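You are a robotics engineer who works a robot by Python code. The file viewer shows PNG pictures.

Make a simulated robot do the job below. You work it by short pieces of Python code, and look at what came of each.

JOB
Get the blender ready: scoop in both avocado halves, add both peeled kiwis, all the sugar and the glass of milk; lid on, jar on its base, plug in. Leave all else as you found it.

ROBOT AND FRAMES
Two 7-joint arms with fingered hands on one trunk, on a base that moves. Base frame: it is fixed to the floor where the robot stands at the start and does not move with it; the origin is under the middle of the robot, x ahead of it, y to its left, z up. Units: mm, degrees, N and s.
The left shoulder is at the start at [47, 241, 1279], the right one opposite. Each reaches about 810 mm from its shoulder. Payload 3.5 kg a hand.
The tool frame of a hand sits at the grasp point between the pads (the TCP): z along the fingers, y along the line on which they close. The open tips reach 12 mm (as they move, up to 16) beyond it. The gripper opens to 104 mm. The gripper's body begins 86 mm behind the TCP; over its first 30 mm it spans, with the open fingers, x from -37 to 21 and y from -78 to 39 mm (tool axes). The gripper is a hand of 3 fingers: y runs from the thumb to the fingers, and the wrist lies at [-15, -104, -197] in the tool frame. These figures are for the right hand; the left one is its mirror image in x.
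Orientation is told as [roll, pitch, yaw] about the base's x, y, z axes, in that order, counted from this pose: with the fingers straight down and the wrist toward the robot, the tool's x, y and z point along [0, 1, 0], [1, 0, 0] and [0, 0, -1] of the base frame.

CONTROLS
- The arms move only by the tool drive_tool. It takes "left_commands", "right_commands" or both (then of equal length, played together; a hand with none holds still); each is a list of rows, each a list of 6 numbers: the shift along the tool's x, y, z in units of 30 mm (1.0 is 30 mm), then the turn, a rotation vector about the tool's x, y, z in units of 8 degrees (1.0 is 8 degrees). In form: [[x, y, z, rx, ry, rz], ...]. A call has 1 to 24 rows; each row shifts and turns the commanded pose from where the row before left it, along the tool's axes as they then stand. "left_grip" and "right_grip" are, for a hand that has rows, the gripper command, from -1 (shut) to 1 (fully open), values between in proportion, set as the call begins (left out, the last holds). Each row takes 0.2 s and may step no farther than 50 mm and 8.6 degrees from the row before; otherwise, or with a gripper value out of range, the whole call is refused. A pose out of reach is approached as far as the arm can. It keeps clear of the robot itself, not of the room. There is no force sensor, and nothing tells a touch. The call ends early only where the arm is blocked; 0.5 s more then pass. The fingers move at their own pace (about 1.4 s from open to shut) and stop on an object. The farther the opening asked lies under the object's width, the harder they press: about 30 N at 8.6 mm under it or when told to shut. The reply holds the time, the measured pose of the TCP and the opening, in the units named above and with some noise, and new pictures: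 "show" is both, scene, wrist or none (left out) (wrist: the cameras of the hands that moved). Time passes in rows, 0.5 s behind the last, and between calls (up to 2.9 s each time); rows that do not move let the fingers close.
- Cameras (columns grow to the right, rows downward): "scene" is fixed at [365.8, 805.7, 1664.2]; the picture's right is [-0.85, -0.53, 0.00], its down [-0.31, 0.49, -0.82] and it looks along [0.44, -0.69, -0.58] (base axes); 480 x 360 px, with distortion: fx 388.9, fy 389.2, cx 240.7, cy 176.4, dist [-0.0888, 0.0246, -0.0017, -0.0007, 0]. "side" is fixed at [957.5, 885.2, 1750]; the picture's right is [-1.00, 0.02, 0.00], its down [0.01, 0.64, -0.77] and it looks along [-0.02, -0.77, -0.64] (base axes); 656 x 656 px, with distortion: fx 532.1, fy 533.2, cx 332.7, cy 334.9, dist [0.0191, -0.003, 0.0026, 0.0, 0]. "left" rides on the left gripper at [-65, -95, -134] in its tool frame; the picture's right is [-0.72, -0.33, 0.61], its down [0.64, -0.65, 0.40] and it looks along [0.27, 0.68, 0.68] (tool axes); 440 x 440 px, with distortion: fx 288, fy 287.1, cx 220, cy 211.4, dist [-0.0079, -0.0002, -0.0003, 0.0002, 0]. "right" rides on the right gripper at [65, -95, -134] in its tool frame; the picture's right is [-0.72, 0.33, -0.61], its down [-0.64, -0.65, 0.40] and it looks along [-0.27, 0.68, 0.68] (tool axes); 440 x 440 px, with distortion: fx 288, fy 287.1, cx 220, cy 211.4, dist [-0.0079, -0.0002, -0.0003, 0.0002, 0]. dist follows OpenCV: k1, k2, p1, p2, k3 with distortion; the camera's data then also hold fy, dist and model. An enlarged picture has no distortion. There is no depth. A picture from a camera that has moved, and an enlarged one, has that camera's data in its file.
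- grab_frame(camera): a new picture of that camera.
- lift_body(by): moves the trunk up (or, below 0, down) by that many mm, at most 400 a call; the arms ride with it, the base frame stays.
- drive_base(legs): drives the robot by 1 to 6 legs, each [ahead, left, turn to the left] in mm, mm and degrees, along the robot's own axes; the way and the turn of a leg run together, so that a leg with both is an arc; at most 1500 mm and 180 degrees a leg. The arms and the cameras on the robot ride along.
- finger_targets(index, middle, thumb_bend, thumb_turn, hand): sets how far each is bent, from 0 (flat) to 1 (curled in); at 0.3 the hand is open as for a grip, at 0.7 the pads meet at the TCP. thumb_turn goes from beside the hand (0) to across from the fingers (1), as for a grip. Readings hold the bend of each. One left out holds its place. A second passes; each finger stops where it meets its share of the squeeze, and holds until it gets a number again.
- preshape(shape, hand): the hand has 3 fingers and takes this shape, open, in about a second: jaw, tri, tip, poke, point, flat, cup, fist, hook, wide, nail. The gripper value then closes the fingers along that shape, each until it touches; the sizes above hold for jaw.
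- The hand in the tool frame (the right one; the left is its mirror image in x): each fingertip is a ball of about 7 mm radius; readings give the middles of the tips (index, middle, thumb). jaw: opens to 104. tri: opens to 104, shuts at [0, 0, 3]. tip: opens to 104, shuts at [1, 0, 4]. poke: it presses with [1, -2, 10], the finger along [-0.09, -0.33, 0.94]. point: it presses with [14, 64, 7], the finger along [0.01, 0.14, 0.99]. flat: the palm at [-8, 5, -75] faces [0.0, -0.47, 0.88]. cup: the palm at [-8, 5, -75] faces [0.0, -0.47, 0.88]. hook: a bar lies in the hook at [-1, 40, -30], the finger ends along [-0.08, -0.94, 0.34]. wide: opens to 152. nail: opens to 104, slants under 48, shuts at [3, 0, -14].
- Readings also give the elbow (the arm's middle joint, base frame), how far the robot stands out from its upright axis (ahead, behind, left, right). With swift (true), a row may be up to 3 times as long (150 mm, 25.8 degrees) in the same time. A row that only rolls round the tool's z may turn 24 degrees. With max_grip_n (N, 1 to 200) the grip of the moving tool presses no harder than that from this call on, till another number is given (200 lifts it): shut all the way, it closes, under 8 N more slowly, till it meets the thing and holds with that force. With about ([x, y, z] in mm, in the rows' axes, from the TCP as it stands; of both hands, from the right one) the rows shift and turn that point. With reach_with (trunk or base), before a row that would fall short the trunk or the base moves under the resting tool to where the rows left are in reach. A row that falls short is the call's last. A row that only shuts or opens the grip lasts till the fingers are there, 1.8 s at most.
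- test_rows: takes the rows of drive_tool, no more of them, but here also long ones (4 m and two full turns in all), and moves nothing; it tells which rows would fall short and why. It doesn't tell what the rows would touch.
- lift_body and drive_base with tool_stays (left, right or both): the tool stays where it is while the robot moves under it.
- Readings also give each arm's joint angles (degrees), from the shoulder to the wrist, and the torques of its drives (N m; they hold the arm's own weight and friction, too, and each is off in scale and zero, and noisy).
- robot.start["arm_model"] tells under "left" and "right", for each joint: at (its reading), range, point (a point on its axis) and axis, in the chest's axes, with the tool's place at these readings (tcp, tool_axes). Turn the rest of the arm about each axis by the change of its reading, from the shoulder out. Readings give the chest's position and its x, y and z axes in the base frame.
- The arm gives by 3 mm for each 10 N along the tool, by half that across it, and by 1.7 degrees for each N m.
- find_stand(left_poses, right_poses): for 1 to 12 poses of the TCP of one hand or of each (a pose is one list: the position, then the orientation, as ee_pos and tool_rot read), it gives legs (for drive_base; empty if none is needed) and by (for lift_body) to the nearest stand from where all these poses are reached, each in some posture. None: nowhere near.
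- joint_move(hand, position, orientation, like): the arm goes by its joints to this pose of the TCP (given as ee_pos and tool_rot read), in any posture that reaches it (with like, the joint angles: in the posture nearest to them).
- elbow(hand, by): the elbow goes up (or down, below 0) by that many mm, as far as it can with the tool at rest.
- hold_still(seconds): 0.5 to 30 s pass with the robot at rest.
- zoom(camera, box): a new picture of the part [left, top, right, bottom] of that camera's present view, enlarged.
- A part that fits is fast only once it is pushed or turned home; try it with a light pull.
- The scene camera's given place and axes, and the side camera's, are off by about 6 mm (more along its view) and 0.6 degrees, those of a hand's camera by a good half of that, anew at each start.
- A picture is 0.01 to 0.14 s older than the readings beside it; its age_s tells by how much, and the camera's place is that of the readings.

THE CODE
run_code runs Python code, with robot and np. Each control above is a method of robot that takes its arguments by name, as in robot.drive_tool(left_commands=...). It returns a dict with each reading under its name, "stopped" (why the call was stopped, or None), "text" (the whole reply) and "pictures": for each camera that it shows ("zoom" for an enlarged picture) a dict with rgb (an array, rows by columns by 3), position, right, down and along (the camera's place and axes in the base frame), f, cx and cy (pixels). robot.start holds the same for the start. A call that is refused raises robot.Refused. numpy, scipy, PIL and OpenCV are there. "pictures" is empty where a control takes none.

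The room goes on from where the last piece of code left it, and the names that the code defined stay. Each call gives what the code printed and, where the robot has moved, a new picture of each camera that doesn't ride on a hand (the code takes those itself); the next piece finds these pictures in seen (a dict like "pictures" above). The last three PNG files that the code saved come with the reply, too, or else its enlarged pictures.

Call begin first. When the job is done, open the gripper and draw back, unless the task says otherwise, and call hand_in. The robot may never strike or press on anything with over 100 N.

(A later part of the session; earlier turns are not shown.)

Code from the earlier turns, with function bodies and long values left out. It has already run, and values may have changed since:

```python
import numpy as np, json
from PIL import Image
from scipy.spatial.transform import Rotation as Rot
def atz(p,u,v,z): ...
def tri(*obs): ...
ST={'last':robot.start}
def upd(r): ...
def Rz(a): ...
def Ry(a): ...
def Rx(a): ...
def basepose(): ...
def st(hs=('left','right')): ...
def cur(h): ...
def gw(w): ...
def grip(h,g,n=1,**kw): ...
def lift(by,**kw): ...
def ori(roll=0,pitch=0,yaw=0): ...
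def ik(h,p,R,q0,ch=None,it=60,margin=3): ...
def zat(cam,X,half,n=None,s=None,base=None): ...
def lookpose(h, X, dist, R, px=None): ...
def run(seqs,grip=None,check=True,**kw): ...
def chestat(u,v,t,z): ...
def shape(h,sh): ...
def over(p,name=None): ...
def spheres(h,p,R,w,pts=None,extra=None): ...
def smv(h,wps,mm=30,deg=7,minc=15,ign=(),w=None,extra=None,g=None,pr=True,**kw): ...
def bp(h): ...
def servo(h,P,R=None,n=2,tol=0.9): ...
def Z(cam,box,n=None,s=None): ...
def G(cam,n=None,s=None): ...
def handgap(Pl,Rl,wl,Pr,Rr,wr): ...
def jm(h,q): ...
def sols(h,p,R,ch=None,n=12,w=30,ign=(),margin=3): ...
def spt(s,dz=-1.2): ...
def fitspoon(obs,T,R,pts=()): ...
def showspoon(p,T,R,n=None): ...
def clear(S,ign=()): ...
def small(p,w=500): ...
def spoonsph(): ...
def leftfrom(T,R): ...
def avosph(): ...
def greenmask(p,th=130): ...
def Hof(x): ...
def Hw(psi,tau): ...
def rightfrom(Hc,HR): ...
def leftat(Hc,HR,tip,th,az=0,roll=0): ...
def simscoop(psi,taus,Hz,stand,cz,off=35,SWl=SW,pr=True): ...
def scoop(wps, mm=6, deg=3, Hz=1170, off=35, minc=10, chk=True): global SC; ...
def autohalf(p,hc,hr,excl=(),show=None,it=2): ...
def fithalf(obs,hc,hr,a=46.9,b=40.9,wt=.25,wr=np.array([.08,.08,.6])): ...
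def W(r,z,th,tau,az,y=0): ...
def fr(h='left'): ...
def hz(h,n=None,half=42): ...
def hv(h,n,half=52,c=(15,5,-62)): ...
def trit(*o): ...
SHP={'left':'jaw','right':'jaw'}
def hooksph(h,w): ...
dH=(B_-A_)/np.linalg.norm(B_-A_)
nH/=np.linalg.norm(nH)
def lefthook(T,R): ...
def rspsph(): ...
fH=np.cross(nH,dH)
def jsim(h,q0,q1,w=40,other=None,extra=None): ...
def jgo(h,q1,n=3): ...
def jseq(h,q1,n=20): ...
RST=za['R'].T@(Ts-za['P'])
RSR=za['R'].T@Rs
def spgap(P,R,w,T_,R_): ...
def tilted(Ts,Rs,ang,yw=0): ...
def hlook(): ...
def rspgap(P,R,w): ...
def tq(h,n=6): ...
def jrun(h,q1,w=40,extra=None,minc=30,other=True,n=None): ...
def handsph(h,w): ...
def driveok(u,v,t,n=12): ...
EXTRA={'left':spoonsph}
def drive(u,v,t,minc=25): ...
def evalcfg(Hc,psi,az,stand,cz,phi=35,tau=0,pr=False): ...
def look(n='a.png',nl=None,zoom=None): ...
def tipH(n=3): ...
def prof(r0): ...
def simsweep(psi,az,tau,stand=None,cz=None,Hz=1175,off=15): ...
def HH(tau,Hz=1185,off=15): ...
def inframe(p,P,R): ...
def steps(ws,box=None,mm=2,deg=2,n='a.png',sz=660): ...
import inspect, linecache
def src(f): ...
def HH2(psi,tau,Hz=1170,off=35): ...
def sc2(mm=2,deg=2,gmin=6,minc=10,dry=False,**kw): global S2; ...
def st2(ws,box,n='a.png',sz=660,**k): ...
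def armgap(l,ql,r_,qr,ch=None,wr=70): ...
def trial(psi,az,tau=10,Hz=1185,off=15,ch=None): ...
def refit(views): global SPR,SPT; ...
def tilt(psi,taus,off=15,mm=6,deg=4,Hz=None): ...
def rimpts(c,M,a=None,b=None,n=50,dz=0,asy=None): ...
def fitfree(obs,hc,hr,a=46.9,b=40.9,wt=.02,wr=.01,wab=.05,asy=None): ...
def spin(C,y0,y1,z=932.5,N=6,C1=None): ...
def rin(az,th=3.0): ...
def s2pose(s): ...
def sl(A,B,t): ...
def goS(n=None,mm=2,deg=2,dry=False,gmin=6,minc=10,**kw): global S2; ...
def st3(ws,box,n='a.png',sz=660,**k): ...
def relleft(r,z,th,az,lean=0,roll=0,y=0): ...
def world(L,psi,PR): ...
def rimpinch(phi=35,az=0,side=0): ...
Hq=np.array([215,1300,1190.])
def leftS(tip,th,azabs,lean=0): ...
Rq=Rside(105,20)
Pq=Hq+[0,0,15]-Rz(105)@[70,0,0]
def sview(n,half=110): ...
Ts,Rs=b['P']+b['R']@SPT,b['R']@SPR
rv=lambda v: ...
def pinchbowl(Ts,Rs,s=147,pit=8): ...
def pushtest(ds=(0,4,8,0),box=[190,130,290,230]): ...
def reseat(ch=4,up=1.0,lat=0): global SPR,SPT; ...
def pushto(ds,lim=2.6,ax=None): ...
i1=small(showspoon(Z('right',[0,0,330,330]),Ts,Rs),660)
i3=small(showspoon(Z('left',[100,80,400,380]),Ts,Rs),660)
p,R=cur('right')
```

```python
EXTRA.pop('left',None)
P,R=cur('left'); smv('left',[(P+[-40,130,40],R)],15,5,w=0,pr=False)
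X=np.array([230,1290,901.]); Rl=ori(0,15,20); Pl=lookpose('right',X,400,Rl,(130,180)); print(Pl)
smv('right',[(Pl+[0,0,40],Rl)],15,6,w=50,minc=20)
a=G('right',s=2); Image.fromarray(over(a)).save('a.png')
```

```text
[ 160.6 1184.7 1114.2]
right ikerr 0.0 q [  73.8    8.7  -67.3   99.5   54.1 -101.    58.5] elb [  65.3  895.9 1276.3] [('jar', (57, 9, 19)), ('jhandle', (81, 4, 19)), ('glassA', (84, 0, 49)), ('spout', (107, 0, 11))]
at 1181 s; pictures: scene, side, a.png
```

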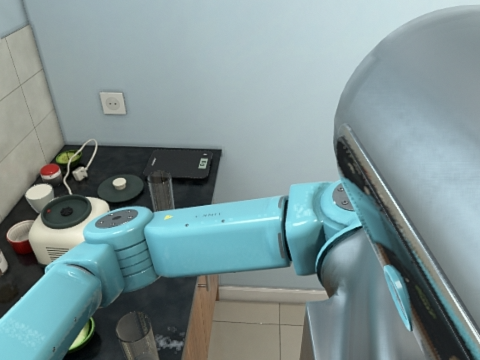

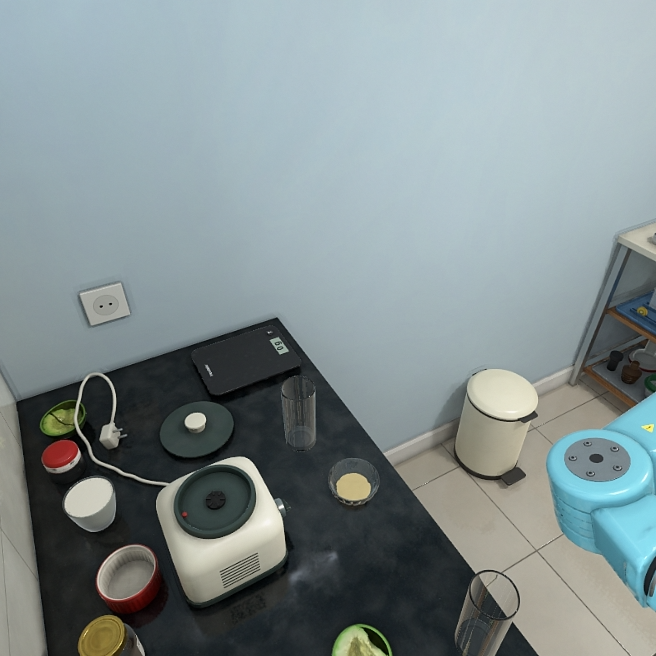

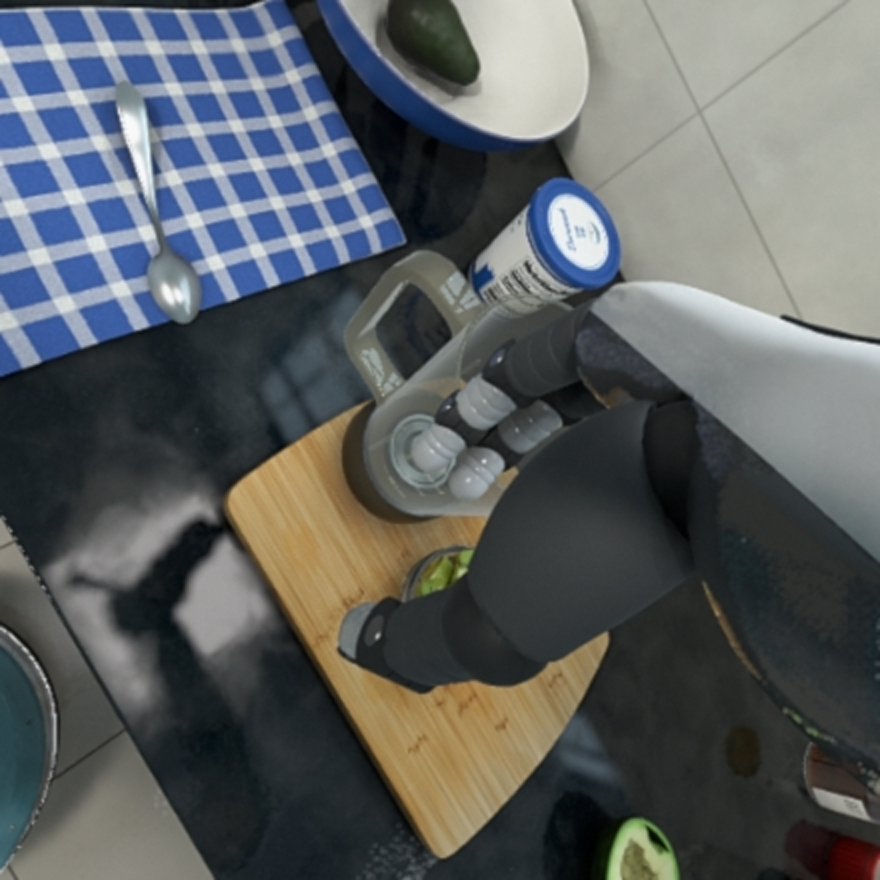

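```python
PS1=Z('right',[20,25,170,175],'a.png')
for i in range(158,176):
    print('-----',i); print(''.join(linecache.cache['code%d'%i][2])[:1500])
```

```text
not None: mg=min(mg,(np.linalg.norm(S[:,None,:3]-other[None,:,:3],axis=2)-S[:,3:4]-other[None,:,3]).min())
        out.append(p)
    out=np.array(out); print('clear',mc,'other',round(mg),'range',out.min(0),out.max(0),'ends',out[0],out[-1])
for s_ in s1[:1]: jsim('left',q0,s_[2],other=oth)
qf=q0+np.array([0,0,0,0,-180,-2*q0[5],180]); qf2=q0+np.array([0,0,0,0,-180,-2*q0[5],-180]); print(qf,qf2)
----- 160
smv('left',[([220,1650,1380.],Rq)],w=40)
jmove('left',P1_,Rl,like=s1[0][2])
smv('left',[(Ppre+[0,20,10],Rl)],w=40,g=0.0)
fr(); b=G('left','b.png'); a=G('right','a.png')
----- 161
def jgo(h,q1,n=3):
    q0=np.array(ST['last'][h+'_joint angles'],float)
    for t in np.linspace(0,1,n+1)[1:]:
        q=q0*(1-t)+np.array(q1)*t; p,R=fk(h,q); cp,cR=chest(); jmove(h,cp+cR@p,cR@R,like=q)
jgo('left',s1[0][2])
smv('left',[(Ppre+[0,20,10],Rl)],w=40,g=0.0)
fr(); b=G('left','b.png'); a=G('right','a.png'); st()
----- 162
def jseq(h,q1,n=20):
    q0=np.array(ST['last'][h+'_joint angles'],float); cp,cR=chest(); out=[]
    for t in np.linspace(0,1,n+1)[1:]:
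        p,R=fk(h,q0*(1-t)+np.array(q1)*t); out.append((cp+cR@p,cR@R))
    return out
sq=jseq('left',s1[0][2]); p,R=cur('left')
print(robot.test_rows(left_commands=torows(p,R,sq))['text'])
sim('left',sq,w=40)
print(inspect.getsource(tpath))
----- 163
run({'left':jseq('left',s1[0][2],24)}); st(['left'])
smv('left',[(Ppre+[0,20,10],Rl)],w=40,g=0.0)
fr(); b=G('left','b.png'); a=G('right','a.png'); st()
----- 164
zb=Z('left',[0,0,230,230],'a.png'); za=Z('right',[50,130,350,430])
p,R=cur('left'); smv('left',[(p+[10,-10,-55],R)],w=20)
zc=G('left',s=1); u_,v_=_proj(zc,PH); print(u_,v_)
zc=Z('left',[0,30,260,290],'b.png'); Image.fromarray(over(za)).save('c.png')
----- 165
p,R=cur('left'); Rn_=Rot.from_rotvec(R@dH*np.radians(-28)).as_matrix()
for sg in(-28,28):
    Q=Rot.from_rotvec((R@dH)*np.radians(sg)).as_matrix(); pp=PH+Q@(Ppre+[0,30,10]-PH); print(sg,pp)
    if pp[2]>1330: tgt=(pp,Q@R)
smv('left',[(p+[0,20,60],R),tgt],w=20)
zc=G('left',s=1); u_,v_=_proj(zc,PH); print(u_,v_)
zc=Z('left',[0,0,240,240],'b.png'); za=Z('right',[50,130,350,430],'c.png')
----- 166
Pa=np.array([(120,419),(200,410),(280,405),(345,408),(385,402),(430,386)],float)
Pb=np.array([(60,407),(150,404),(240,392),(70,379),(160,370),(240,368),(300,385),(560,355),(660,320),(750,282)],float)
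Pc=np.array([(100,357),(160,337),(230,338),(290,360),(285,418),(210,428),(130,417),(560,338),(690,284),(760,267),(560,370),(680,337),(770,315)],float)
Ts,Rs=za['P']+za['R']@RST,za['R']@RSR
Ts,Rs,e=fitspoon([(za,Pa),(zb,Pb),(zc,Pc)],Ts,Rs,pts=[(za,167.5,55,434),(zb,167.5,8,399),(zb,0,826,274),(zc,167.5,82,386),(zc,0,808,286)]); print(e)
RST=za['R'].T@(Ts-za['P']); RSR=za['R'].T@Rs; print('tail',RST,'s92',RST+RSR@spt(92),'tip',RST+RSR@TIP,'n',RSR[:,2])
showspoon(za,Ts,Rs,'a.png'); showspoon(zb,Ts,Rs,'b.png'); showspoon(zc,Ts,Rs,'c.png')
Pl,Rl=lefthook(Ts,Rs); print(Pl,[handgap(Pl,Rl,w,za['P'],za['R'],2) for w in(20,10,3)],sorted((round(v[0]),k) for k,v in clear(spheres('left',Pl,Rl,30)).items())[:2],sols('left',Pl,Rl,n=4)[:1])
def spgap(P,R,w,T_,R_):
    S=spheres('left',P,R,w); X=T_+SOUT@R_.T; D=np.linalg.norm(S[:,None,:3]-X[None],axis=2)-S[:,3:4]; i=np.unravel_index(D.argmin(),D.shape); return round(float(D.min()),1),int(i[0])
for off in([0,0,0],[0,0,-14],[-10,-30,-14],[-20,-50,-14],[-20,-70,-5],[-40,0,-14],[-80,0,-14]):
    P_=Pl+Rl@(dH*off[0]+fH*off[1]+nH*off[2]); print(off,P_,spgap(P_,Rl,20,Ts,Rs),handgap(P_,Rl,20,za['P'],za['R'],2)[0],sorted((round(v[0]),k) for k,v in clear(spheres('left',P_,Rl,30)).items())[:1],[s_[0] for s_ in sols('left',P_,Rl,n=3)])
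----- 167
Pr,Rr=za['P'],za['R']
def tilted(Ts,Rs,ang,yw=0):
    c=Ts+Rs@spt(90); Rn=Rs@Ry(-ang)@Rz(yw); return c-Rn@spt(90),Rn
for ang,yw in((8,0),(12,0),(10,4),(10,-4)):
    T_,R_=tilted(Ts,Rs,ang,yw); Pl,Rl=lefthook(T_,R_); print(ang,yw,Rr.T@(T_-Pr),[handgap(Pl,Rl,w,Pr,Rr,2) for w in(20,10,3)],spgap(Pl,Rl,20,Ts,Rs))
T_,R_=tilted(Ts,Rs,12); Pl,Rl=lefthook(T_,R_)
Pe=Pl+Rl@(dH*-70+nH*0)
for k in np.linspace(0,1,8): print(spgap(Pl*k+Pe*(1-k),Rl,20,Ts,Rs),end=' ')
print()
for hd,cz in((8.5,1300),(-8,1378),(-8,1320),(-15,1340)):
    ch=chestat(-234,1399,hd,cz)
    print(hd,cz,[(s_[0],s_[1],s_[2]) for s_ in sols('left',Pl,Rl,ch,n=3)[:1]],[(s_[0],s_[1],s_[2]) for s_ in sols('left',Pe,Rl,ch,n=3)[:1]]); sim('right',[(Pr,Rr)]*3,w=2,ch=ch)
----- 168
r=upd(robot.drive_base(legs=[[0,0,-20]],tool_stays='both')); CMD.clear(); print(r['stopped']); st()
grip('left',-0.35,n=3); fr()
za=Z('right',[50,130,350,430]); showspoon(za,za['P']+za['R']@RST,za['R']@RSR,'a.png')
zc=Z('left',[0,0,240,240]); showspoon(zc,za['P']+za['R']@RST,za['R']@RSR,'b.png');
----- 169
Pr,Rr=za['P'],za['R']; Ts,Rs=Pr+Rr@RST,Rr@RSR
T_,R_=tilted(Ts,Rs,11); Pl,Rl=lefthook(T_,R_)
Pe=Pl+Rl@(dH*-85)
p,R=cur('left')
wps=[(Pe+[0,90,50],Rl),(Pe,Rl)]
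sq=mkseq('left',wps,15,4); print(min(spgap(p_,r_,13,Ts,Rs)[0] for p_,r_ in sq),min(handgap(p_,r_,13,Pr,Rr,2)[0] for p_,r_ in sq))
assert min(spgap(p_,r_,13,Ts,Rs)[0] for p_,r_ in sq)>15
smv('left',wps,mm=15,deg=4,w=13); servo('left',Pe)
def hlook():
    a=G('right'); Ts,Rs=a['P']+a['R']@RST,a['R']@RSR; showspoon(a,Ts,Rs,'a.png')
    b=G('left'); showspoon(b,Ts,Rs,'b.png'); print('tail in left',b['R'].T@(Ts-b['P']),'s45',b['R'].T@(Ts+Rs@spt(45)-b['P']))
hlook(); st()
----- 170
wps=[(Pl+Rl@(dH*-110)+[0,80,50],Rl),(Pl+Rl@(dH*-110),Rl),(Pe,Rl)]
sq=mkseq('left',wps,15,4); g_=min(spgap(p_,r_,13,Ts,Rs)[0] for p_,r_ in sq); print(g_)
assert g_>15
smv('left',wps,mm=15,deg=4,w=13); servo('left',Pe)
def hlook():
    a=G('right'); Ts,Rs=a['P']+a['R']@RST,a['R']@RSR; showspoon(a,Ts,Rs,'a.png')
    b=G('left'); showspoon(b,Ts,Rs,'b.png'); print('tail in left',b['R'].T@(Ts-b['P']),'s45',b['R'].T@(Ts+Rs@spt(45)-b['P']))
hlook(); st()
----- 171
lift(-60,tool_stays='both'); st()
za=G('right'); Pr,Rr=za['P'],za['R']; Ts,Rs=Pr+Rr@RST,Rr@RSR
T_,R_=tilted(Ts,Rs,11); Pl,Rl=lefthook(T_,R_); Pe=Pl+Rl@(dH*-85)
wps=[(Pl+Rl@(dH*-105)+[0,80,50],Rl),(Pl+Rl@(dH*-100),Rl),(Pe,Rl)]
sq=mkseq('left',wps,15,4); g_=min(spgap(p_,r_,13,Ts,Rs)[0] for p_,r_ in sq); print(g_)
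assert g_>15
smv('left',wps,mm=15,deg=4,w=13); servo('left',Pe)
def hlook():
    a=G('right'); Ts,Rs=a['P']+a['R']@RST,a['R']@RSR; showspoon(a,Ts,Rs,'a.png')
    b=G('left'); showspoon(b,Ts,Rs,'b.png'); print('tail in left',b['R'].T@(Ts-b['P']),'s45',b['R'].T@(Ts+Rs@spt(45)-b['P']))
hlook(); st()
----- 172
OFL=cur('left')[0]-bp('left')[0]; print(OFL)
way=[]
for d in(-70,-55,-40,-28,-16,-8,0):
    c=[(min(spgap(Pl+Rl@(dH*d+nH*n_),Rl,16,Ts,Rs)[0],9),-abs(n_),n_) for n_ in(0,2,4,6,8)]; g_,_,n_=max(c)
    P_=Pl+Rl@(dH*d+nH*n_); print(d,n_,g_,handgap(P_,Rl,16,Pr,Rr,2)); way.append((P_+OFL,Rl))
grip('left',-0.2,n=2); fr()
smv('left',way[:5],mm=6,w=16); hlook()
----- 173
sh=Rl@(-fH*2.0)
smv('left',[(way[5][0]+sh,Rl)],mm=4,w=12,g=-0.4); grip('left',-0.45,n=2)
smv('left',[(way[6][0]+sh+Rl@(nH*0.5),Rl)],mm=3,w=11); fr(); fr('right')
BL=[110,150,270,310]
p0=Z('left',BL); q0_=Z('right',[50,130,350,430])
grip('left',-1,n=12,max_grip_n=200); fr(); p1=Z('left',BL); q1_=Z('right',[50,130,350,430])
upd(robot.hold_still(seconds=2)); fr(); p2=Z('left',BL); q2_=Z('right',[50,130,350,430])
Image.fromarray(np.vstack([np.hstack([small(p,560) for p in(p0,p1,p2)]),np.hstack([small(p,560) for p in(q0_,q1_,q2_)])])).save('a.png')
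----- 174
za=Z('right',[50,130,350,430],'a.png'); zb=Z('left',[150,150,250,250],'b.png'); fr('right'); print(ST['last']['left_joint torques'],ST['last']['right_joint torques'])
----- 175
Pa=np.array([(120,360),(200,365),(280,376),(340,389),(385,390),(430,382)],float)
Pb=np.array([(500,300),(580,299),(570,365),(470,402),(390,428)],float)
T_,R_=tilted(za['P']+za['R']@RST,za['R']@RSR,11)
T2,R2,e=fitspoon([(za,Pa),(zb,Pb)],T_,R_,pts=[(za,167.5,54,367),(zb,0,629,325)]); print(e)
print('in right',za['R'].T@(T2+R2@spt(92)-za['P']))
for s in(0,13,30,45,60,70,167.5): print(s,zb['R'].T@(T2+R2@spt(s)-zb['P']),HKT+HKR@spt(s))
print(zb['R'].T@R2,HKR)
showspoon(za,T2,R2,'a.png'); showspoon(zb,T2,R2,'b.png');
at 1181 s; pictures: a.png
```

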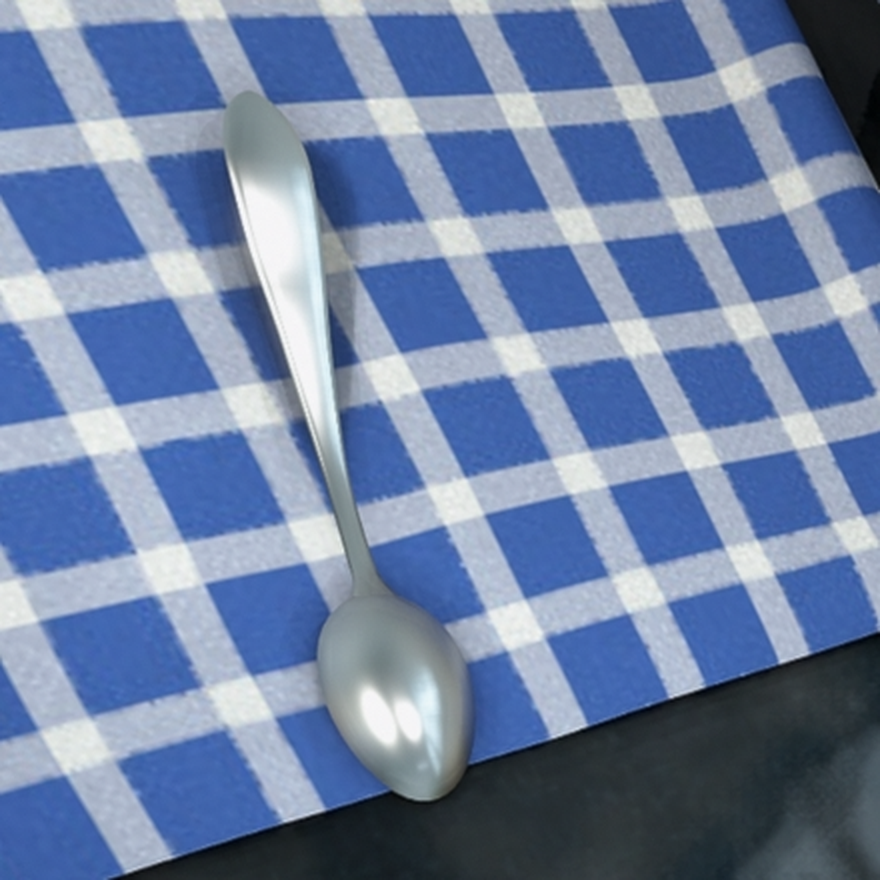

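```python
ta,tp=atz(PS1,247,92,905),atz(PS1,420,800,913); print(ta,tp,np.linalg.norm(ta-tp)); hd=np.degrees(np.arctan2(*(tp-ta)[[1,0]])); print(hd)
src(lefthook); print(dH,fH,nH,RST,RSR.round(2)); print(basepose())
c_=ta+(tp-ta)*100/167.5
for yw in (hd-90+360,hd+90):
    for st_ in ((-257,1157,0,1360),(-238,1400,0,1360),(-238,1400,20,1300),(-238,1500,0,1300)):
        s=sols('right',np.r_[c_[:2],917.5],ori(0,0,yw),chestat(*st_),n=6); print(round(yw),st_,[(x[0],x[1],x[2].round().tolist()) for x in s[:1]])
```

```text
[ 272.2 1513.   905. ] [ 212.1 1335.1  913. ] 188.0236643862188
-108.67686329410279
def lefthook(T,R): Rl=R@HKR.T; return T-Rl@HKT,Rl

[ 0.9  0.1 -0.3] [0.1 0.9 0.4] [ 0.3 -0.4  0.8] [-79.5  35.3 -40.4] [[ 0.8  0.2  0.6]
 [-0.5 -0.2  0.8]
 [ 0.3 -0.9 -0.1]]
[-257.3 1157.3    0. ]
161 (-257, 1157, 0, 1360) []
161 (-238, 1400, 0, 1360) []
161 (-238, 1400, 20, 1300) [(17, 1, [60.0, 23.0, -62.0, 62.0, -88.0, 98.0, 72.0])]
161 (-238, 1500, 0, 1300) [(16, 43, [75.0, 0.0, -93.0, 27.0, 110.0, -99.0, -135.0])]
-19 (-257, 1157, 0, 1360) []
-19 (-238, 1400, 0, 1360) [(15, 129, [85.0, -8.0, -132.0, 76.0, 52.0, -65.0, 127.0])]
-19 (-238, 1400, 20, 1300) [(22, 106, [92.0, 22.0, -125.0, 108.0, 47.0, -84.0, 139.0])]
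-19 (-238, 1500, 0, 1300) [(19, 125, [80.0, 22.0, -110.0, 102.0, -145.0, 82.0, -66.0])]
at 1181 s; pictures: none, as the robot has not moved
```

```python
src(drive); st(); shape('left','hook'); SHP['left']='hook'
print(driveok(-236,1480,0)); drive(-236,1480,0); st()
X=np.array([240,1420,910.]); Rl=ori(0,10,-20); Pl=lookpose('right',X,330,Rl,(130,150)); print(Pl)
smv('right',[(Pl,Rl)],15,6,w=50,minc=25)
PS2=zat('right',X,100,'a.png')
```

```text
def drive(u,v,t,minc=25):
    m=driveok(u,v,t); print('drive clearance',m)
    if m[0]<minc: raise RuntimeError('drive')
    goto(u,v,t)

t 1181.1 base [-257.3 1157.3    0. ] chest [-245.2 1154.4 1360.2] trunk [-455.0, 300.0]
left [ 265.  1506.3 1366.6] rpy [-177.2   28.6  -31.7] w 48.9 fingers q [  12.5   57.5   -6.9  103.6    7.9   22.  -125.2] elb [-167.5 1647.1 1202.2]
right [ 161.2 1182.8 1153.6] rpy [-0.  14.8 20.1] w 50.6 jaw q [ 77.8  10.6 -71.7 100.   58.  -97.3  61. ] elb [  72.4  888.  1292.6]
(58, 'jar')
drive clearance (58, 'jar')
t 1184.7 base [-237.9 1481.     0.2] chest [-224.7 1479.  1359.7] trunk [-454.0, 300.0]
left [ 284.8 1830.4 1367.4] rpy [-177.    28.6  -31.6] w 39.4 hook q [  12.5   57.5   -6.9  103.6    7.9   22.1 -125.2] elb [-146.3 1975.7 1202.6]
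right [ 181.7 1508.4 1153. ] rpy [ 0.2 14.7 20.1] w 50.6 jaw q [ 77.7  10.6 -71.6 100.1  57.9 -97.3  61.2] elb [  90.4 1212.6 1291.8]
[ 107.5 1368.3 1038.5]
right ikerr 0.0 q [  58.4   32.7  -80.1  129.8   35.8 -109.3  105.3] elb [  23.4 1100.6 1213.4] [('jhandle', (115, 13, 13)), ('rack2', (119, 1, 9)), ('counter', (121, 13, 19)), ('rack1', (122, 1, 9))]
at 1188 s; pictures: scene, side, a.png
```

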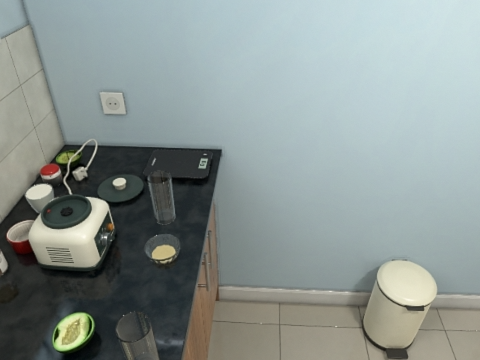

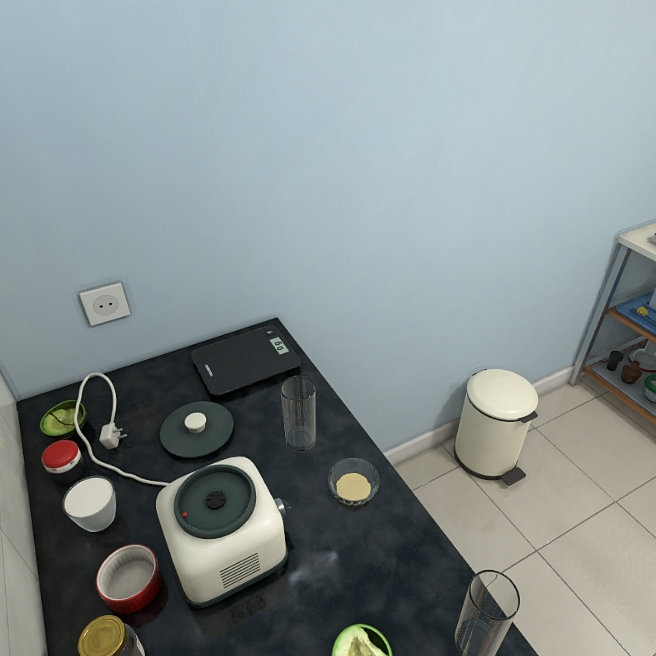

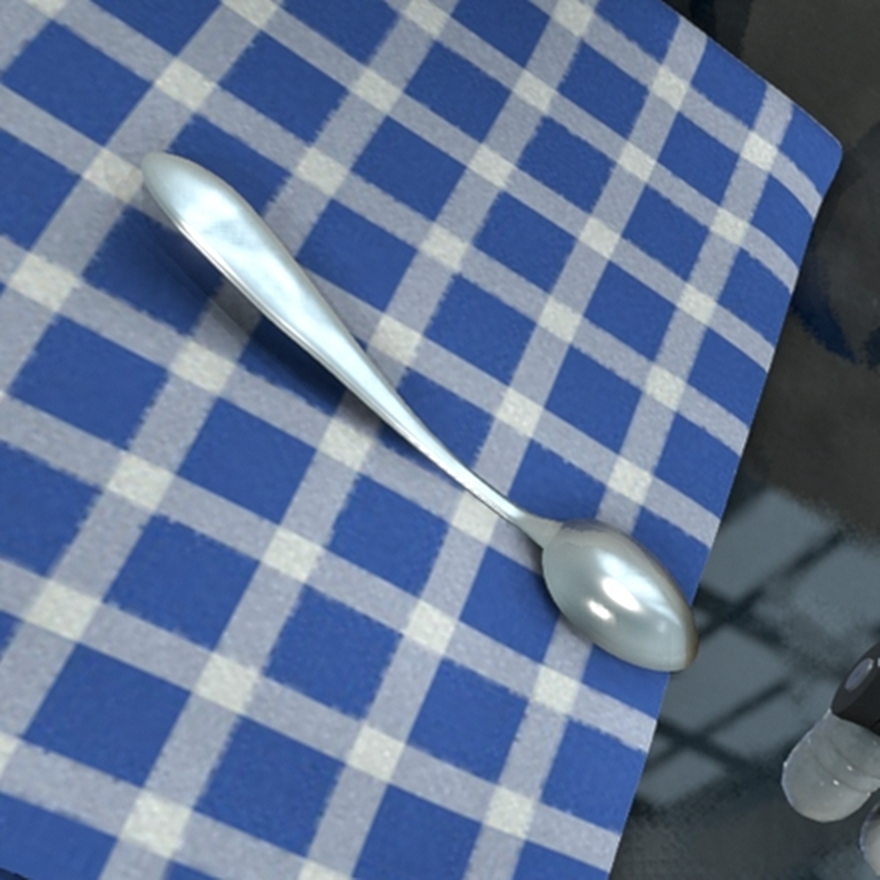

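```python
Q1=np.array([(226,115),(224,160),(240,230),(272,320),(305,415),(332,510),(352,590),(272,108),(305,150),(320,220),(330,320),(338,420),(352,500),(372,570),(322,630),(317,670),(335,730),(370,780),(410,799),(450,790),(470,740),(474,690),(460,645),(425,612)],float)
Q2=np.array([(143,175),(175,222),(240,287),(320,360),(400,432),(470,492),(520,527),(175,155),(225,182),(280,243),(340,320),(400,395),(460,458),(520,505),(543,565),(560,610),(600,648),(650,669),(685,667),(698,635),(680,590),(645,550),(600,523)],float)
tl=tri((PS1,247,92),(PS2,150,154)); tp=tri((PS1,424,800),(PS2,692,662)); print(tl,tp)
for flip in (0,180):
    Rs=Rz(-108.7)@Rx(flip); Ts=np.array([262,1490,905+(25 if flip else 0)])
    Ts,Rs,e=fitspoon([(PS1,Q1),(PS2,Q2)],Ts,Rs,pts=[(PS1,0,247,92),(PS2,0,150,154),(PS1,167.5,424,800),(PS2,167.5,692,662)]); print(flip,e,Ts,Rs.round(2))
for s in (0,20,40,60,80,90,100,110,140,167): print(s,(Ts+Rs@spt(s)).round(1))
print('towel',tri((PS1,378,378),(PS2,518,408)),tri((PS1,172,570),(PS2,290,553)))
showspoon(PS2,Ts,Rs,'a.png');
```

```text
(array([ 262.8, 1498. ,  926.5]), [0.6, 0.6]) (array([ 217.3, 1338.6,  899.3]), [0.0, 0.0])
0 1.5883395143077599 [ 262.6 1497.8  925.7] [[-0.2  0.9 -0.4]
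 [-0.9 -0.3 -0.1]
 [-0.2  0.4  0.9]]
180 0.6201850807433555 [ 262.7 1497.8  926.6] [[-0.3 -1.   0.1]
 [-1.   0.3  0.1]
 [-0.1 -0.  -1. ]]
0 [ 262.7 1497.8  926.8]
20 [ 257.3 1478.8  923.8]
40 [ 252.2 1460.1  917.2]
60 [ 247.  1441.4  910.5]
80 [ 241.8 1422.6  904.3]
90 [ 239.1 1413.1  902.5]
100 [ 236.3 1403.5  901.9]
110 [ 233.5 1393.8  902.5]
140 [ 225.1 1364.7  903.4]
167 [ 217.7 1338.9  900.3]
towel (array([ 239.5, 1412.7,  945.2]), [4.7, 4.7]) (array([ 218.5, 1436.5,  846.3]), [8.1, 8.1])
at 1188 s; pictures: a.png
```

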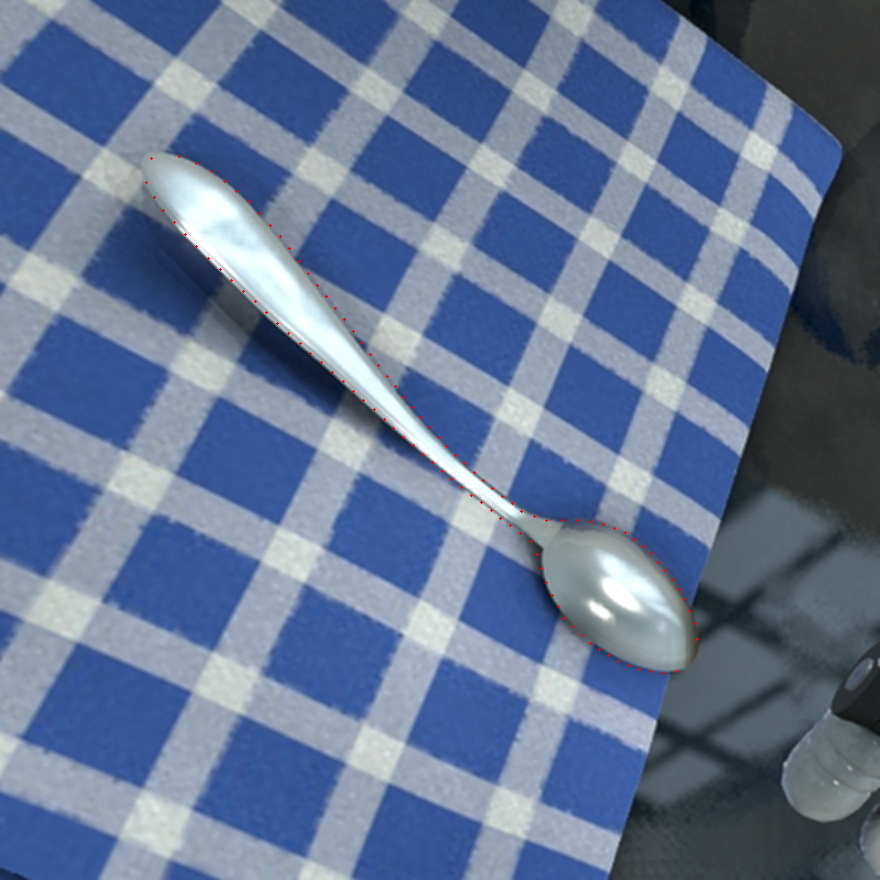

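```python
Ts0,Rs0=Ts.copy(),Rs.copy(); hd0=np.degrees(np.arctan2(Rs0[1,0],Rs0[0,0])); print(hd0)
ax=Rs0@(spt(65)-spt(45)); ax/=np.linalg.norm(ax); lat=np.cross([0,0,1],ax); lat/=np.linalg.norm(lat)
lat*=np.sign(lat[0]); axs=Rot.from_rotvec(lat*0).as_matrix()@ax
xx=-(ax*.5+np.r_[ax[:2],0]*.5); xx/=np.linalg.norm(xx); RL0=np.array([xx,lat,np.cross(xx,lat)]).T; print(RL0.round(2))
PL0=Ts0+Rs0@spt(53)-RL0@[1.5,0,3.0]; print(PL0)
LT,LR=RL0.T@(Ts0-PL0),RL0.T@Rs0
def bowlR(Ts,Rs,s=145,pit=0,yw=0):
    y=-Rs[:,2]; x=-Rs[:,0]; R=np.array([x,y,np.cross(x,y)]).T@Ry(yw)@Rx(pit)
    return Ts+Rs@[s,0,3]-R@[-1.5,0,3.5],R
SHP['left']='jaw'
for st_ in ((-240,1330,0,1360),(-240,1330,0,1300),(-240,1400,0,1300),(-240,1400,0,1240)):
    ch=chestat(*st_); print(st_,'pick',[(x[0],x[1]) for x in sols('left',PL0,RL0,ch,n=4)[:1]])
    for yaw in (0,30,60):
      for roll in (0,-35):
        Pl=np.array([200,1470,1120.]); Rl=Rz(yaw)@Rot.from_rotvec(ax*np.radians(roll)).as_matrix()@RL0; T_=Pl+Rl@LT; R_=Rl@LR; Pr,Rr=bowlR(T_,R_)
        print('  ',yaw,roll,'z',Rr[:,2].round(2),'L',[(x[0],x[1]) for x in sols('left',Pl,Rl,ch,n=3)[:1]],'R',[(x[0],x[1],x[2].round().tolist()) for x in sols('right',Pr,Rr,ch,n=4)[:1]],handgap(Pl,Rl,10,Pr,Rr,40)[0])
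```

```text
-105.92917643688341
[[ 0.3  1.   0.1]
 [ 0.9 -0.3  0.2]
 [ 0.2  0.  -1. ]]
[ 248.3 1446.   915.6]
(-240, 1330, 0, 1360) pick [(5, 82)]
   0 0 z [ 1.  -0.3  0. ] L [(17, 155)] R [(5, 89, [11.0, -18.0, -57.0, 59.0, 48.0, 90.0, -67.0])] 55.8
   0 -35 z [ 0.9 -0.1 -0.5] L [(7, 255)] R [(20, 186, [20.0, -3.0, -73.0, 98.0, -78.0, -85.0, 83.0])] 55.8
   30 0 z [1.  0.2 0. ] L [(9, 234)] R [(21, 60, [44.0, 6.0, -102.0, 76.0, 92.0, 94.0, -56.0])] 55.8
   30 -35 z [ 0.8  0.4 -0.5] L [(8, 233)] R [(36, 137, [44.0, 20.0, -86.0, 108.0, -54.0, -65.0, 100.0])] 55.8
   60 0 z [0.7 0.7 0. ] L [(13, 236)] R [(34, 52, [54.0, 11.0, -106.0, 67.0, 84.0, 78.0, -20.0])] 55.8
   60 -35 z [ 0.5  0.7 -0.5] L [(9, 246)] R [(41, 58, [69.0, 24.0, -106.0, 93.0, 110.0, 38.0, -32.0])] 55.8
(-240, 1330, 0, 1300) pick [(4, 48)]
   0 0 z [ 1.  -0.3  0. ] L [(13, 142)] R [(14, 89, [25.0, -9.0, -78.0, 77.0, 70.0, 97.0, -88.0])] 55.8
   0 -35 z [ 0.9 -0.1 -0.5] L [(5, 255)] R [(15, 162, [15.0, -8.0, -67.0, 108.0, -82.0, -78.0, 70.0])] 55.8
   30 0 z [1.  0.2 0. ] L [(11, 245)] R [(23, 60, [49.0, 10.0, -100.0, 92.0, 95.0, 92.0, -67.0])] 55.8
   30 -35 z [ 0.8  0.4 -0.5] L [(7, 259)] R [(26, 104, [56.0, 21.0, -90.0, 118.0, -43.0, -75.0, 95.0])] 55.8
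   60 0 z [0.7 0.7 0. ] L [(11, 236)] R [(40, 52, [60.0, 17.0, -104.0, 84.0, 88.0, 73.0, -29.0])] 55.8
   60 -35 z [ 0.5  0.7 -0.5] L [(11, 243)] R [(41, 58, [68.0, 29.0, -92.0, 103.0, -54.0, -29.0, 127.0])] 55.8
(-240, 1400, 0, 1300) pick [(5, 50)]
   0 0 z [ 1.  -0.3  0. ] L [(13, 170)] R [(16, 89, [28.0, 5.0, -82.0, 92.0, 75.0, 99.0, -91.0])] 55.8
   0 -35 z [ 0.9 -0.1 -0.5] L [(4, 255)] R [(23, 123, [27.0, 9.0, -75.0, 121.0, -70.0, -92.0, 72.0])] 55.8
   30 0 z [1.  0.2 0. ] L [(13, 271)] R [(22, 60, [50.0, 22.0, -101.0, 101.0, 93.0, 93.0, -65.0])] 55.8
   30 -35 z [ 0.8  0.4 -0.5] L [(7, 226)] R [(18, 132, [66.0, 34.0, -101.0, 126.0, 138.0, 76.0, -74.0])] 55.8
   60 0 z [0.7 0.7 0. ] L [(11, 236)] R [(41, 52, [61.0, 28.0, -105.0, 91.0, 86.0, 74.0, -25.0])] 55.8
   60 -35 z [ 0.5  0.7 -0.5] L [(12, 247)] R [(36, 58, [79.0, 40.0, -107.0, 108.0, 113.0, 34.0, -32.0])] 55.8
(-240, 1400, 0, 1240) pick [(5, -12)]
   0 0 z [ 1.  -0.3  0. ] L [(11, 162)] R [(8, 57, [43.0, 6.0, -92.0, 105.0, 83.0, 107.0, -105.0])] 55.8
   0 -35 z [ 0.9 -0.1 -0.5] L [(13, 214)] R [(5, 61, [46.0, 8.0, -83.0, 129.0, 119.0, 110.0, -114.0])] 55.8
   30 0 z [1.  0.2 0. ] L [(9, 266)] R [(29, 60, [16.0, 16.0, -56.0, 115.0, 71.0, 50.0, -70.0])] 55.8
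   30 -35 z [ 0.8  0.4 -0.5] L [(5, 259)] R [(8, 107, [76.0, 35.0, -98.0, 136.0, 148.0, 82.0, -80.0])] 55.8
   60 0 z [0.7 0.7 0. ] L [(8, 236)] R [(39, 52, [68.0, 33.0, -102.0, 105.0, 91.0, 69.0, -33.0])] 55.8
   60 -35 z [ 0.5  0.7 -0.5] L [(10, 215)] R [(27, 58, [90.0, 43.0, -106.0, 117.0, 128.0, 34.0, -42.0])] 55.8
at 1188 s; pictures: none, as the robot has not moved
```

```python
for st_ in ((-250,1200,0,1360),(-248,1260,0,1360),(-248,1300,-20,1360),(-245,1380,-30,1360)):
    ch=chestat(*st_); print(st_,'pick',[(x[0],x[1],x[2].round().tolist()) for x in sols('left',PL0,RL0,ch,n=8)[:2]])
    for yaw,roll,Pl in ((30,-35,[200,1430,1100.]),(45,-20,[200,1430,1100.]),(-30,0,[200,1430,1100.])):
        Pl=np.array(Pl); Rl=Rz(yaw)@Rot.from_rotvec(ax*np.radians(roll)).as_matrix()@RL0; T_=Pl+Rl@LT; R_=Rl@LR; Pr,Rr=bowlR(T_,R_)
        print('  ',yaw,roll,'L',[(x[0],x[1],x[2].round().tolist()) for x in sols('left',Pl,Rl,ch,n=4)[:1]],'R',[(x[0],x[1],x[2].round().tolist()) for x in sols('right',Pr,Rr,ch,n=4)[:1]])
```

```text
(-250, 1200, 0, 1360) pick [(22, 101, [12.0, -1.0, 3.0, 95.0, 3.0, -67.0, -23.0]), (7, 91, [57.0, 47.0, -89.0, 95.0, -157.0, 49.0, -124.0])]
   30 -35 L [(6, 222, [120.0, 26.0, -141.0, 91.0, 110.0, -65.0, 69.0])] R [(26, 110, [50.0, 3.0, -95.0, 88.0, -51.0, -70.0, 108.0])]
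   45 -20 L [(16, 224, [87.0, 42.0, -90.0, 104.0, -112.0, 99.0, -88.0])] R [(26, 100, [53.0, 3.0, -102.0, 74.0, 108.0, 65.0, -48.0])]
   -30 0 L [(23, 237, [96.0, 65.0, -107.0, 121.0, 63.0, -44.0, 19.0])] R []
(-248, 1260, 0, 1360) pick [(14, 99, [12.0, -9.0, 0.0, 95.0, -6.0, -67.0, -20.0]), (7, 99, [80.0, 34.0, -122.0, 95.0, -157.0, 48.0, -96.0])]
   30 -35 L [(7, 222, [119.0, 17.0, -140.0, 89.0, 115.0, -64.0, 73.0])] R [(37, 111, [45.0, 14.0, -89.0, 99.0, -55.0, -65.0, 104.0])]
   45 -20 L [(29, 224, [104.0, 30.0, -113.0, 101.0, -98.0, 86.0, -77.0])] R [(37, 100, [54.0, 14.0, -103.0, 85.0, 106.0, 66.0, -47.0])]
   -30 0 L [(5, 100, [28.0, 22.0, -17.0, 122.0, -144.0, 97.0, 167.0])] R []
(-248, 1300, -20, 1360) pick [(11, 102, [86.0, 50.0, -136.0, 112.0, 14.0, -59.0, 106.0]), (9, 100, [1.0, -14.0, 19.0, 112.0, -10.0, -68.0, -23.0])]
   30 -35 L [(5, 208, [68.0, 54.0, -67.0, 110.0, -105.0, 110.0, -88.0])] R [(26, 156, [53.0, 3.0, -98.0, 88.0, -54.0, -53.0, 114.0])]
   45 -20 L [(8, 224, [82.0, 55.0, -85.0, 120.0, -109.0, 107.0, -66.0])] R [(22, 100, [56.0, -1.0, -107.0, 71.0, 97.0, 54.0, -31.0])]
   -30 0 L [(4, 123, [12.0, 57.0, -12.0, 140.0, -136.0, 83.0, -161.0])] R []
(-245, 1380, -30, 1360) pick [(8, 103, [87.0, 46.0, -139.0, 115.0, 18.0, -68.0, 117.0]), (6, 90, [-2.0, -17.0, 16.0, 115.0, -19.0, -67.0, -11.0])]
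   30 -35 L [(6, 214, [70.0, 56.0, -69.0, 114.0, -101.0, 109.0, -75.0])] R [(30, 156, [51.0, 7.0, -93.0, 88.0, -61.0, -38.0, 119.0])]
   45 -20 L [(9, 224, [87.0, 54.0, -91.0, 122.0, -103.0, 106.0, -52.0])] R [(22, 100, [60.0, -1.0, -111.0, 68.0, 88.0, 52.0, -15.0])]
   -30 0 L [] R []
at 1188 s; pictures: none, as the robot has not moved
```

```python
ch=chestat(-250,1200,0,1360); qL0=ik('left',PL0,RL0,np.array([35,20,-35,95,20,-60,10.]),ch)[0]; print(qL0.round(),jm('left',qL0))
res=[]
for yaw in (0,15,30):
  for roll in (0,-20,-35):
    for Pl in ([170,1400,1080.],[220,1400,1080.],[220,1400,1150.],[270,1420,1150.]):
        Pl=np.array(Pl); Rl=Rz(yaw)@Rot.from_rotvec(ax*np.radians(roll)).as_matrix()@RL0
        q=qL0; ok=True
        for t in np.linspace(0,1,8)[1:]:
            q,e,ea,pts=ik('left',PL0+(Pl-PL0)*t,sl(RL0,Rl,t),q,ch); ok&=e<1 and ea<.5
        if not ok: continue
        Pr,Rr=bowlR(Pl+Rl@LT,Rl@LR)
        qr,e,ea,pr=ik('right',Pr,Rr,np.array([30,0,-70,95,-60,-75,90.]),ch)
        if e>1 or ea>.5: continue
        c=clear(spheres('right',Pr,Rr,40,pr)); k=min(c,key=lambda k:c[k][0])
        res.append((round(min(jm('left',q),jm('right',qr))),yaw,roll,Pl.tolist(),q.round().tolist(),qr.round().tolist(),k,round(c[k][0])))
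for x in sorted(res,reverse=True)[:10]: print(x)
```

```text
[ 20.  31. -32.  95.  16. -61.  15.] 48.637016517356074
(5, 15, -20, [220.0, 1400.0, 1080.0], [54.0, 29.0, -48.0, 102.0, 37.0, -110.0, 47.0], [30.0, -8.0, -81.0, 68.0, -87.0, -79.0, 111.0], 'jhandle', 32)
(4, 30, 0, [270.0, 1420.0, 1150.0], [56.0, 29.0, -44.0, 107.0, 22.0, -111.0, 50.0], [42.0, -14.0, -81.0, 45.0, -99.0, -77.0, 135.0], 'jhandle', 44)
(4, 30, 0, [220.0, 1400.0, 1150.0], [68.0, 38.0, -64.0, 118.0, 37.0, -111.0, 71.0], [37.0, -5.0, -83.0, 65.0, -100.0, -78.0, 124.0], 'jhandle', 47)
(4, 30, -20, [270.0, 1420.0, 1150.0], [73.0, 29.0, -57.0, 86.0, 48.0, -111.0, 57.0], [42.0, -2.0, -77.0, 74.0, -77.0, -58.0, 113.0], 'jhandle', 46)
(4, 30, -20, [220.0, 1400.0, 1080.0], [60.0, 31.0, -57.0, 99.0, 42.0, -111.0, 65.0], [34.0, 1.0, -82.0, 73.0, -86.0, -64.0, 120.0], 'jhandle', 21)
(4, 30, -20, [170.0, 1400.0, 1080.0], [62.0, 38.0, -64.0, 112.0, 50.0, -111.0, 77.0], [30.0, 3.0, -84.0, 82.0, -87.0, -68.0, 114.0], 'jhandle', 55)
(4, 15, 0, [220.0, 1400.0, 1150.0], [49.0, 31.0, -39.0, 122.0, 26.0, -111.0, 42.0], [33.0, -14.0, -82.0, 58.0, -100.0, -90.0, 113.0], 'jhandle', 59)
(4, 15, 0, [170.0, 1400.0, 1080.0], [26.0, 25.0, -31.0, 130.0, 7.0, -109.0, 32.0], [26.0, -19.0, -86.0, 42.0, -104.0, -99.0, 124.0], 'counter', 63)
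(4, 15, -20, [270.0, 1420.0, 1150.0], [67.0, 28.0, -49.0, 89.0, 43.0, -111.0, 40.0], [38.0, -11.0, -76.0, 69.0, -79.0, -73.0, 104.0], 'jhandle', 51)
(4, 15, -20, [170.0, 1400.0, 1080.0], [55.0, 37.0, -55.0, 115.0, 44.0, -111.0, 58.0], [25.0, -6.0, -84.0, 75.0, -89.0, -83.0, 106.0], 'jhandle', 75)
at 1188 s; pictures: none, as the robot has not moved
```

```python
res=[]
for st_ in ((-250,1220,0,1440),(-250,1300,0,1440),(-250,1300,0,1500),(-250,1300,15,1460)):
  ch=chestat(*st_); qL0,e0,ea0,_=ik('left',PL0,RL0,np.array([35,25,-40,85,20,-60,15.]),ch); print(st_,round(e0),qL0.round(),round(jm('left',qL0)))
  for yaw in (15,30,45):
   for roll in (0,-15):
    for Pl in ([170,1420,1080.],[220,1420,1120.],[220,1420,1180.]):
        Pl=np.array(Pl); Rl=Rz(yaw)@Rot.from_rotvec(ax*np.radians(roll)).as_matrix()@RL0
        q=qL0; ok=e0<1
        for t in np.linspace(0,1,6)[1:]:
            q,e,ea,pts=ik('left',PL0+(Pl-PL0)*t,sl(RL0,Rl,t),q,ch); ok&=e<1 and ea<.5
        if not ok: continue
        Pr,Rr=bowlR(Pl+Rl@LT,Rl@LR)
        qr,e,ea,pr=ik('right',Pr,Rr,np.array([30,0,-70,95,-60,-75,90.]),ch)
        if e>1 or ea>.5: continue
        c=clear(spheres('right',Pr,Rr,40,pr)); k=min(c,key=lambda k:c[k][0])
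        res.append((round(min(jm('left',q),jm('right',qr))),st_,yaw,roll,Pl.tolist(),q.round().tolist(),qr.round().tolist(),k,round(c[k][0])))
for x in sorted(res,reverse=True)[:10]: print(x)
```

```text
(-250, 1220, 0, 1440) 0 [ 22.  25. -41.  77.  11. -47.  21.] 48
(-250, 1300, 0, 1440) 0 [ 24.  16. -45.  74.   2. -52.  27.] 39
(-250, 1300, 0, 1500) 0 [ 25.  10. -45.  55.  -2. -38.  29.] 33
(-250, 1300, 15, 1460) 0 [ 36.  -3. -53.  45.   5. -38.  18.] 20
(16, (-250, 1300, 15, 1460), 15, -15, [170.0, 1420.0, 1080.0], [34.0, -3.0, -47.0, 87.0, 1.0, -99.0, 31.0], [16.0, 8.0, -78.0, 64.0, -96.0, -97.0, 125.0], 'jhandle', 87)
(15, (-250, 1300, 15, 1460), 30, 0, [220.0, 1420.0, 1120.0], [36.0, -8.0, -46.0, 86.0, -13.0, -95.0, 40.0], [25.0, 9.0, -78.0, 51.0, -104.0, -94.0, 143.0], 'counter', 52)
(15, (-250, 1300, 15, 1460), 15, 0, [220.0, 1420.0, 1180.0], [41.0, -3.0, -46.0, 95.0, 1.0, -98.0, 28.0], [24.0, 9.0, -76.0, 70.0, -101.0, -100.0, 117.0], 'jhandle', 87)
(15, (-250, 1300, 15, 1460), 15, -15, [220.0, 1420.0, 1120.0], [44.0, -8.0, -45.0, 76.0, 5.0, -98.0, 29.0], [21.0, 12.0, -75.0, 72.0, -93.0, -91.0, 121.0], 'jhandle', 66)
(15, (-250, 1300, 0, 1500), 15, -15, [220.0, 1420.0, 1120.0], [33.0, 7.0, -37.0, 90.0, 3.0, -100.0, 34.0], [25.0, -8.0, -82.0, 40.0, -96.0, -85.0, 140.0], 'jhandle', 66)
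(13, (-250, 1300, 15, 1460), 30, 0, [170.0, 1420.0, 1080.0], [25.0, -4.0, -49.0, 94.0, -17.0, -94.0, 42.0], [21.0, 2.0, -80.0, 40.0, -105.0, -102.0, 148.0], 'counter', 40)
(12, (-250, 1300, 15, 1460), 30, -15, [170.0, 1420.0, 1080.0], [33.0, -8.0, -44.0, 83.0, -6.0, -103.0, 42.0], [19.0, 17.0, -80.0, 70.0, -98.0, -85.0, 135.0], 'jhandle', 69)
(12, (-250, 1300, 0, 1500), 30, -15, [170.0, 1420.0, 1080.0], [22.0, 3.0, -35.0, 94.0, -9.0, -103.0, 46.0], [24.0, -4.0, -89.0, 34.0, -103.0, -82.0, 155.0], 'jhandle', 69)
(11, (-250, 1300, 15, 1460), 45, 0, [170.0, 1420.0, 1080.0], [26.0, -10.0, -47.0, 88.0, -26.0, -100.0, 52.0], [24.0, 7.0, -83.0, 39.0, -110.0, -95.0, 161.0], 'counter', 15)
(11, (-250, 1300, 15, 1460), 30, 0, [220.0, 1420.0, 1180.0], [41.0, -9.0, -45.0, 90.0, -10.0, -104.0, 37.0], [26.0, 17.0, -77.0, 74.0, -102.0, -89.0, 130.0], 'jhandle', 79)
at 1188 s; pictures: none, as the robot has not moved
```

```python
shape('left','jaw'); grip('left',gw(32),2); lift(100); st()
P,R=cur('right'); smv('right',[(P+[0,-60,0],R)],15,6,w=50,pr=False)
drive(-250,1300,10); st()
Pab=PL0+[0,0,130]; qA=ik('left',Pab+[0,60,60],RL0,np.array([35,15,-45,85,5,-70,25.]))[0]; print(qA)
jsim('left',np.array(ST['last']['left_joint angles']),qA,other=spheres('right',*cur('right'),50))
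```

```text
t 1192.4 base [-237.9 1481.     0.2] chest [-233.9 1479.7 1459.9] trunk [-554.0, 200.0]
left [ 285.8 1831.3 1465.4] rpy [-177.3   28.6  -31.6] w 31.7 jaw q [ 12.8  46.    1.3 101.3 -28.3  24.8 -95.8] elb [-144.9 1940.6 1263.8]
right [ 106.4 1368.5 1139.1] rpy [  0.    9.9 -19.8] w 50.6 jaw q [  43.3   29.   -65.4  128.2   25.9 -115.    91.6] elb [ -15.1 1116.6 1262.6]
drive clearance (83, 'jar')
t 1196.2 base [-249.9 1294.     9.9] chest [-246.4 1300.7 1460. ] trunk [-554.0, 200.0]
left [ 207.  1734.8 1466.2] rpy [-177.1   28.6  -21.8] w 31.7 jaw q [ 12.8  46.1   1.3 101.3 -28.2  24.7 -95.8] elb [-235.8 1764.3 1261.1]
right [ 118.8 1188.4 1139.8] rpy [ -0.1   9.8 -10.1] w 50.6 jaw q [  43.1   42.4  -63.5  133.3   30.8 -107.7   90.2] elb [  17.1  913.4 1294.1]
[ 37.5  19.  -43.   93.3  19.4 -74.8  14.8]
clear (87, 'rack3') other 152 range [ 206.1 1505.9 1105.6] [ 325.  1765.  1466.2] ends [ 206.1 1735.4 1466.2] [ 248.1 1505.9 1105.6]
at 1196 s; pictures: scene, side
```

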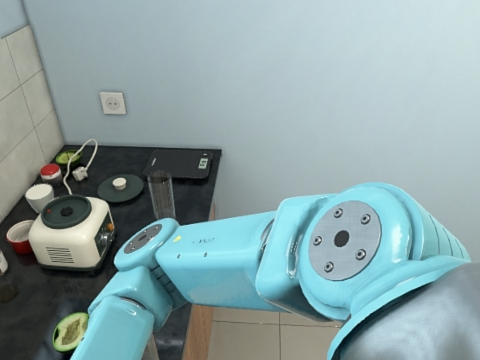

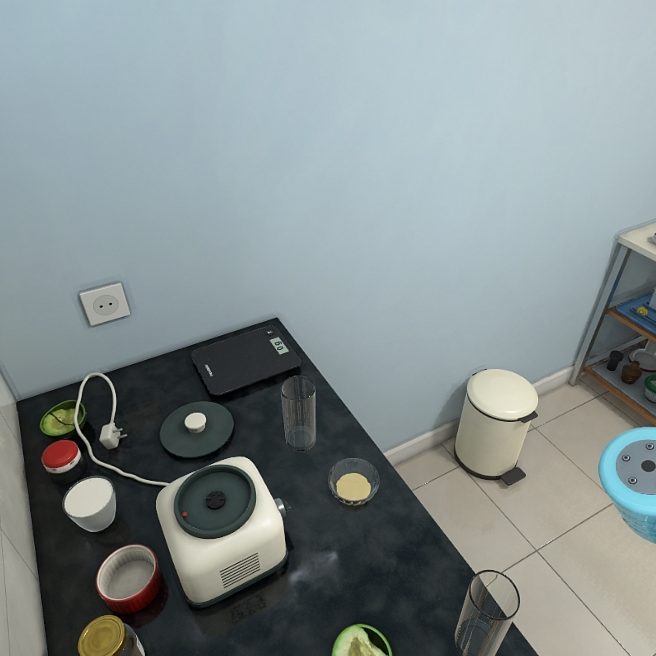

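```python
jrun('left',qA,w=32)
smv('left',[(PL0+[0,0,60],RL0),(PL0+[0,0,30],RL0)],12,5,w=32,minc=10); servo('left',PL0+[0,0,30])
pl=Z('left',[110,160,360,410]); showspoon(pl,Ts0,Rs0,'a.png'); fr('left')
```

```text
left ikerr 0.0 q [ 23.9 -10.1  -7.8  93.3  -4.1 -79.6 -20.3] elb [-117.5 1509.7 1198.7] [('rack3', (86, 39, 32)), ('rack2', (90, 40, 32)), ('rack4', (93, 38, 32)), ('rack1', (104, 41, 32))]
other 152 end [ 248.1 1505.9 1105.6]
left ikerr 0.3 q [ 27.8   1.3 -39.   62.    0.7 -48.4  11.9] elb [-112.3 1555.6 1201.8] [('counter', (32, 14, 9)), ('bigbowl', (83, 14, 13)), ('rack2', (85, 3, 32)), ('rack3', (88, 3, 19))]
  dev left [-2.1 -1.8  1.9] 0.3
at [ 249.4 1446.2  945.8] err [1.2 0.2 0.3]
31.7 [[-6.2, 23.0, 4.6], [11.6, 23.9, 4.7], [-0.1, -23.6, 3.4]] [0.58, 0.57, 0.58, 1.0]
at 1210 s; pictures: scene, side, a.png
```

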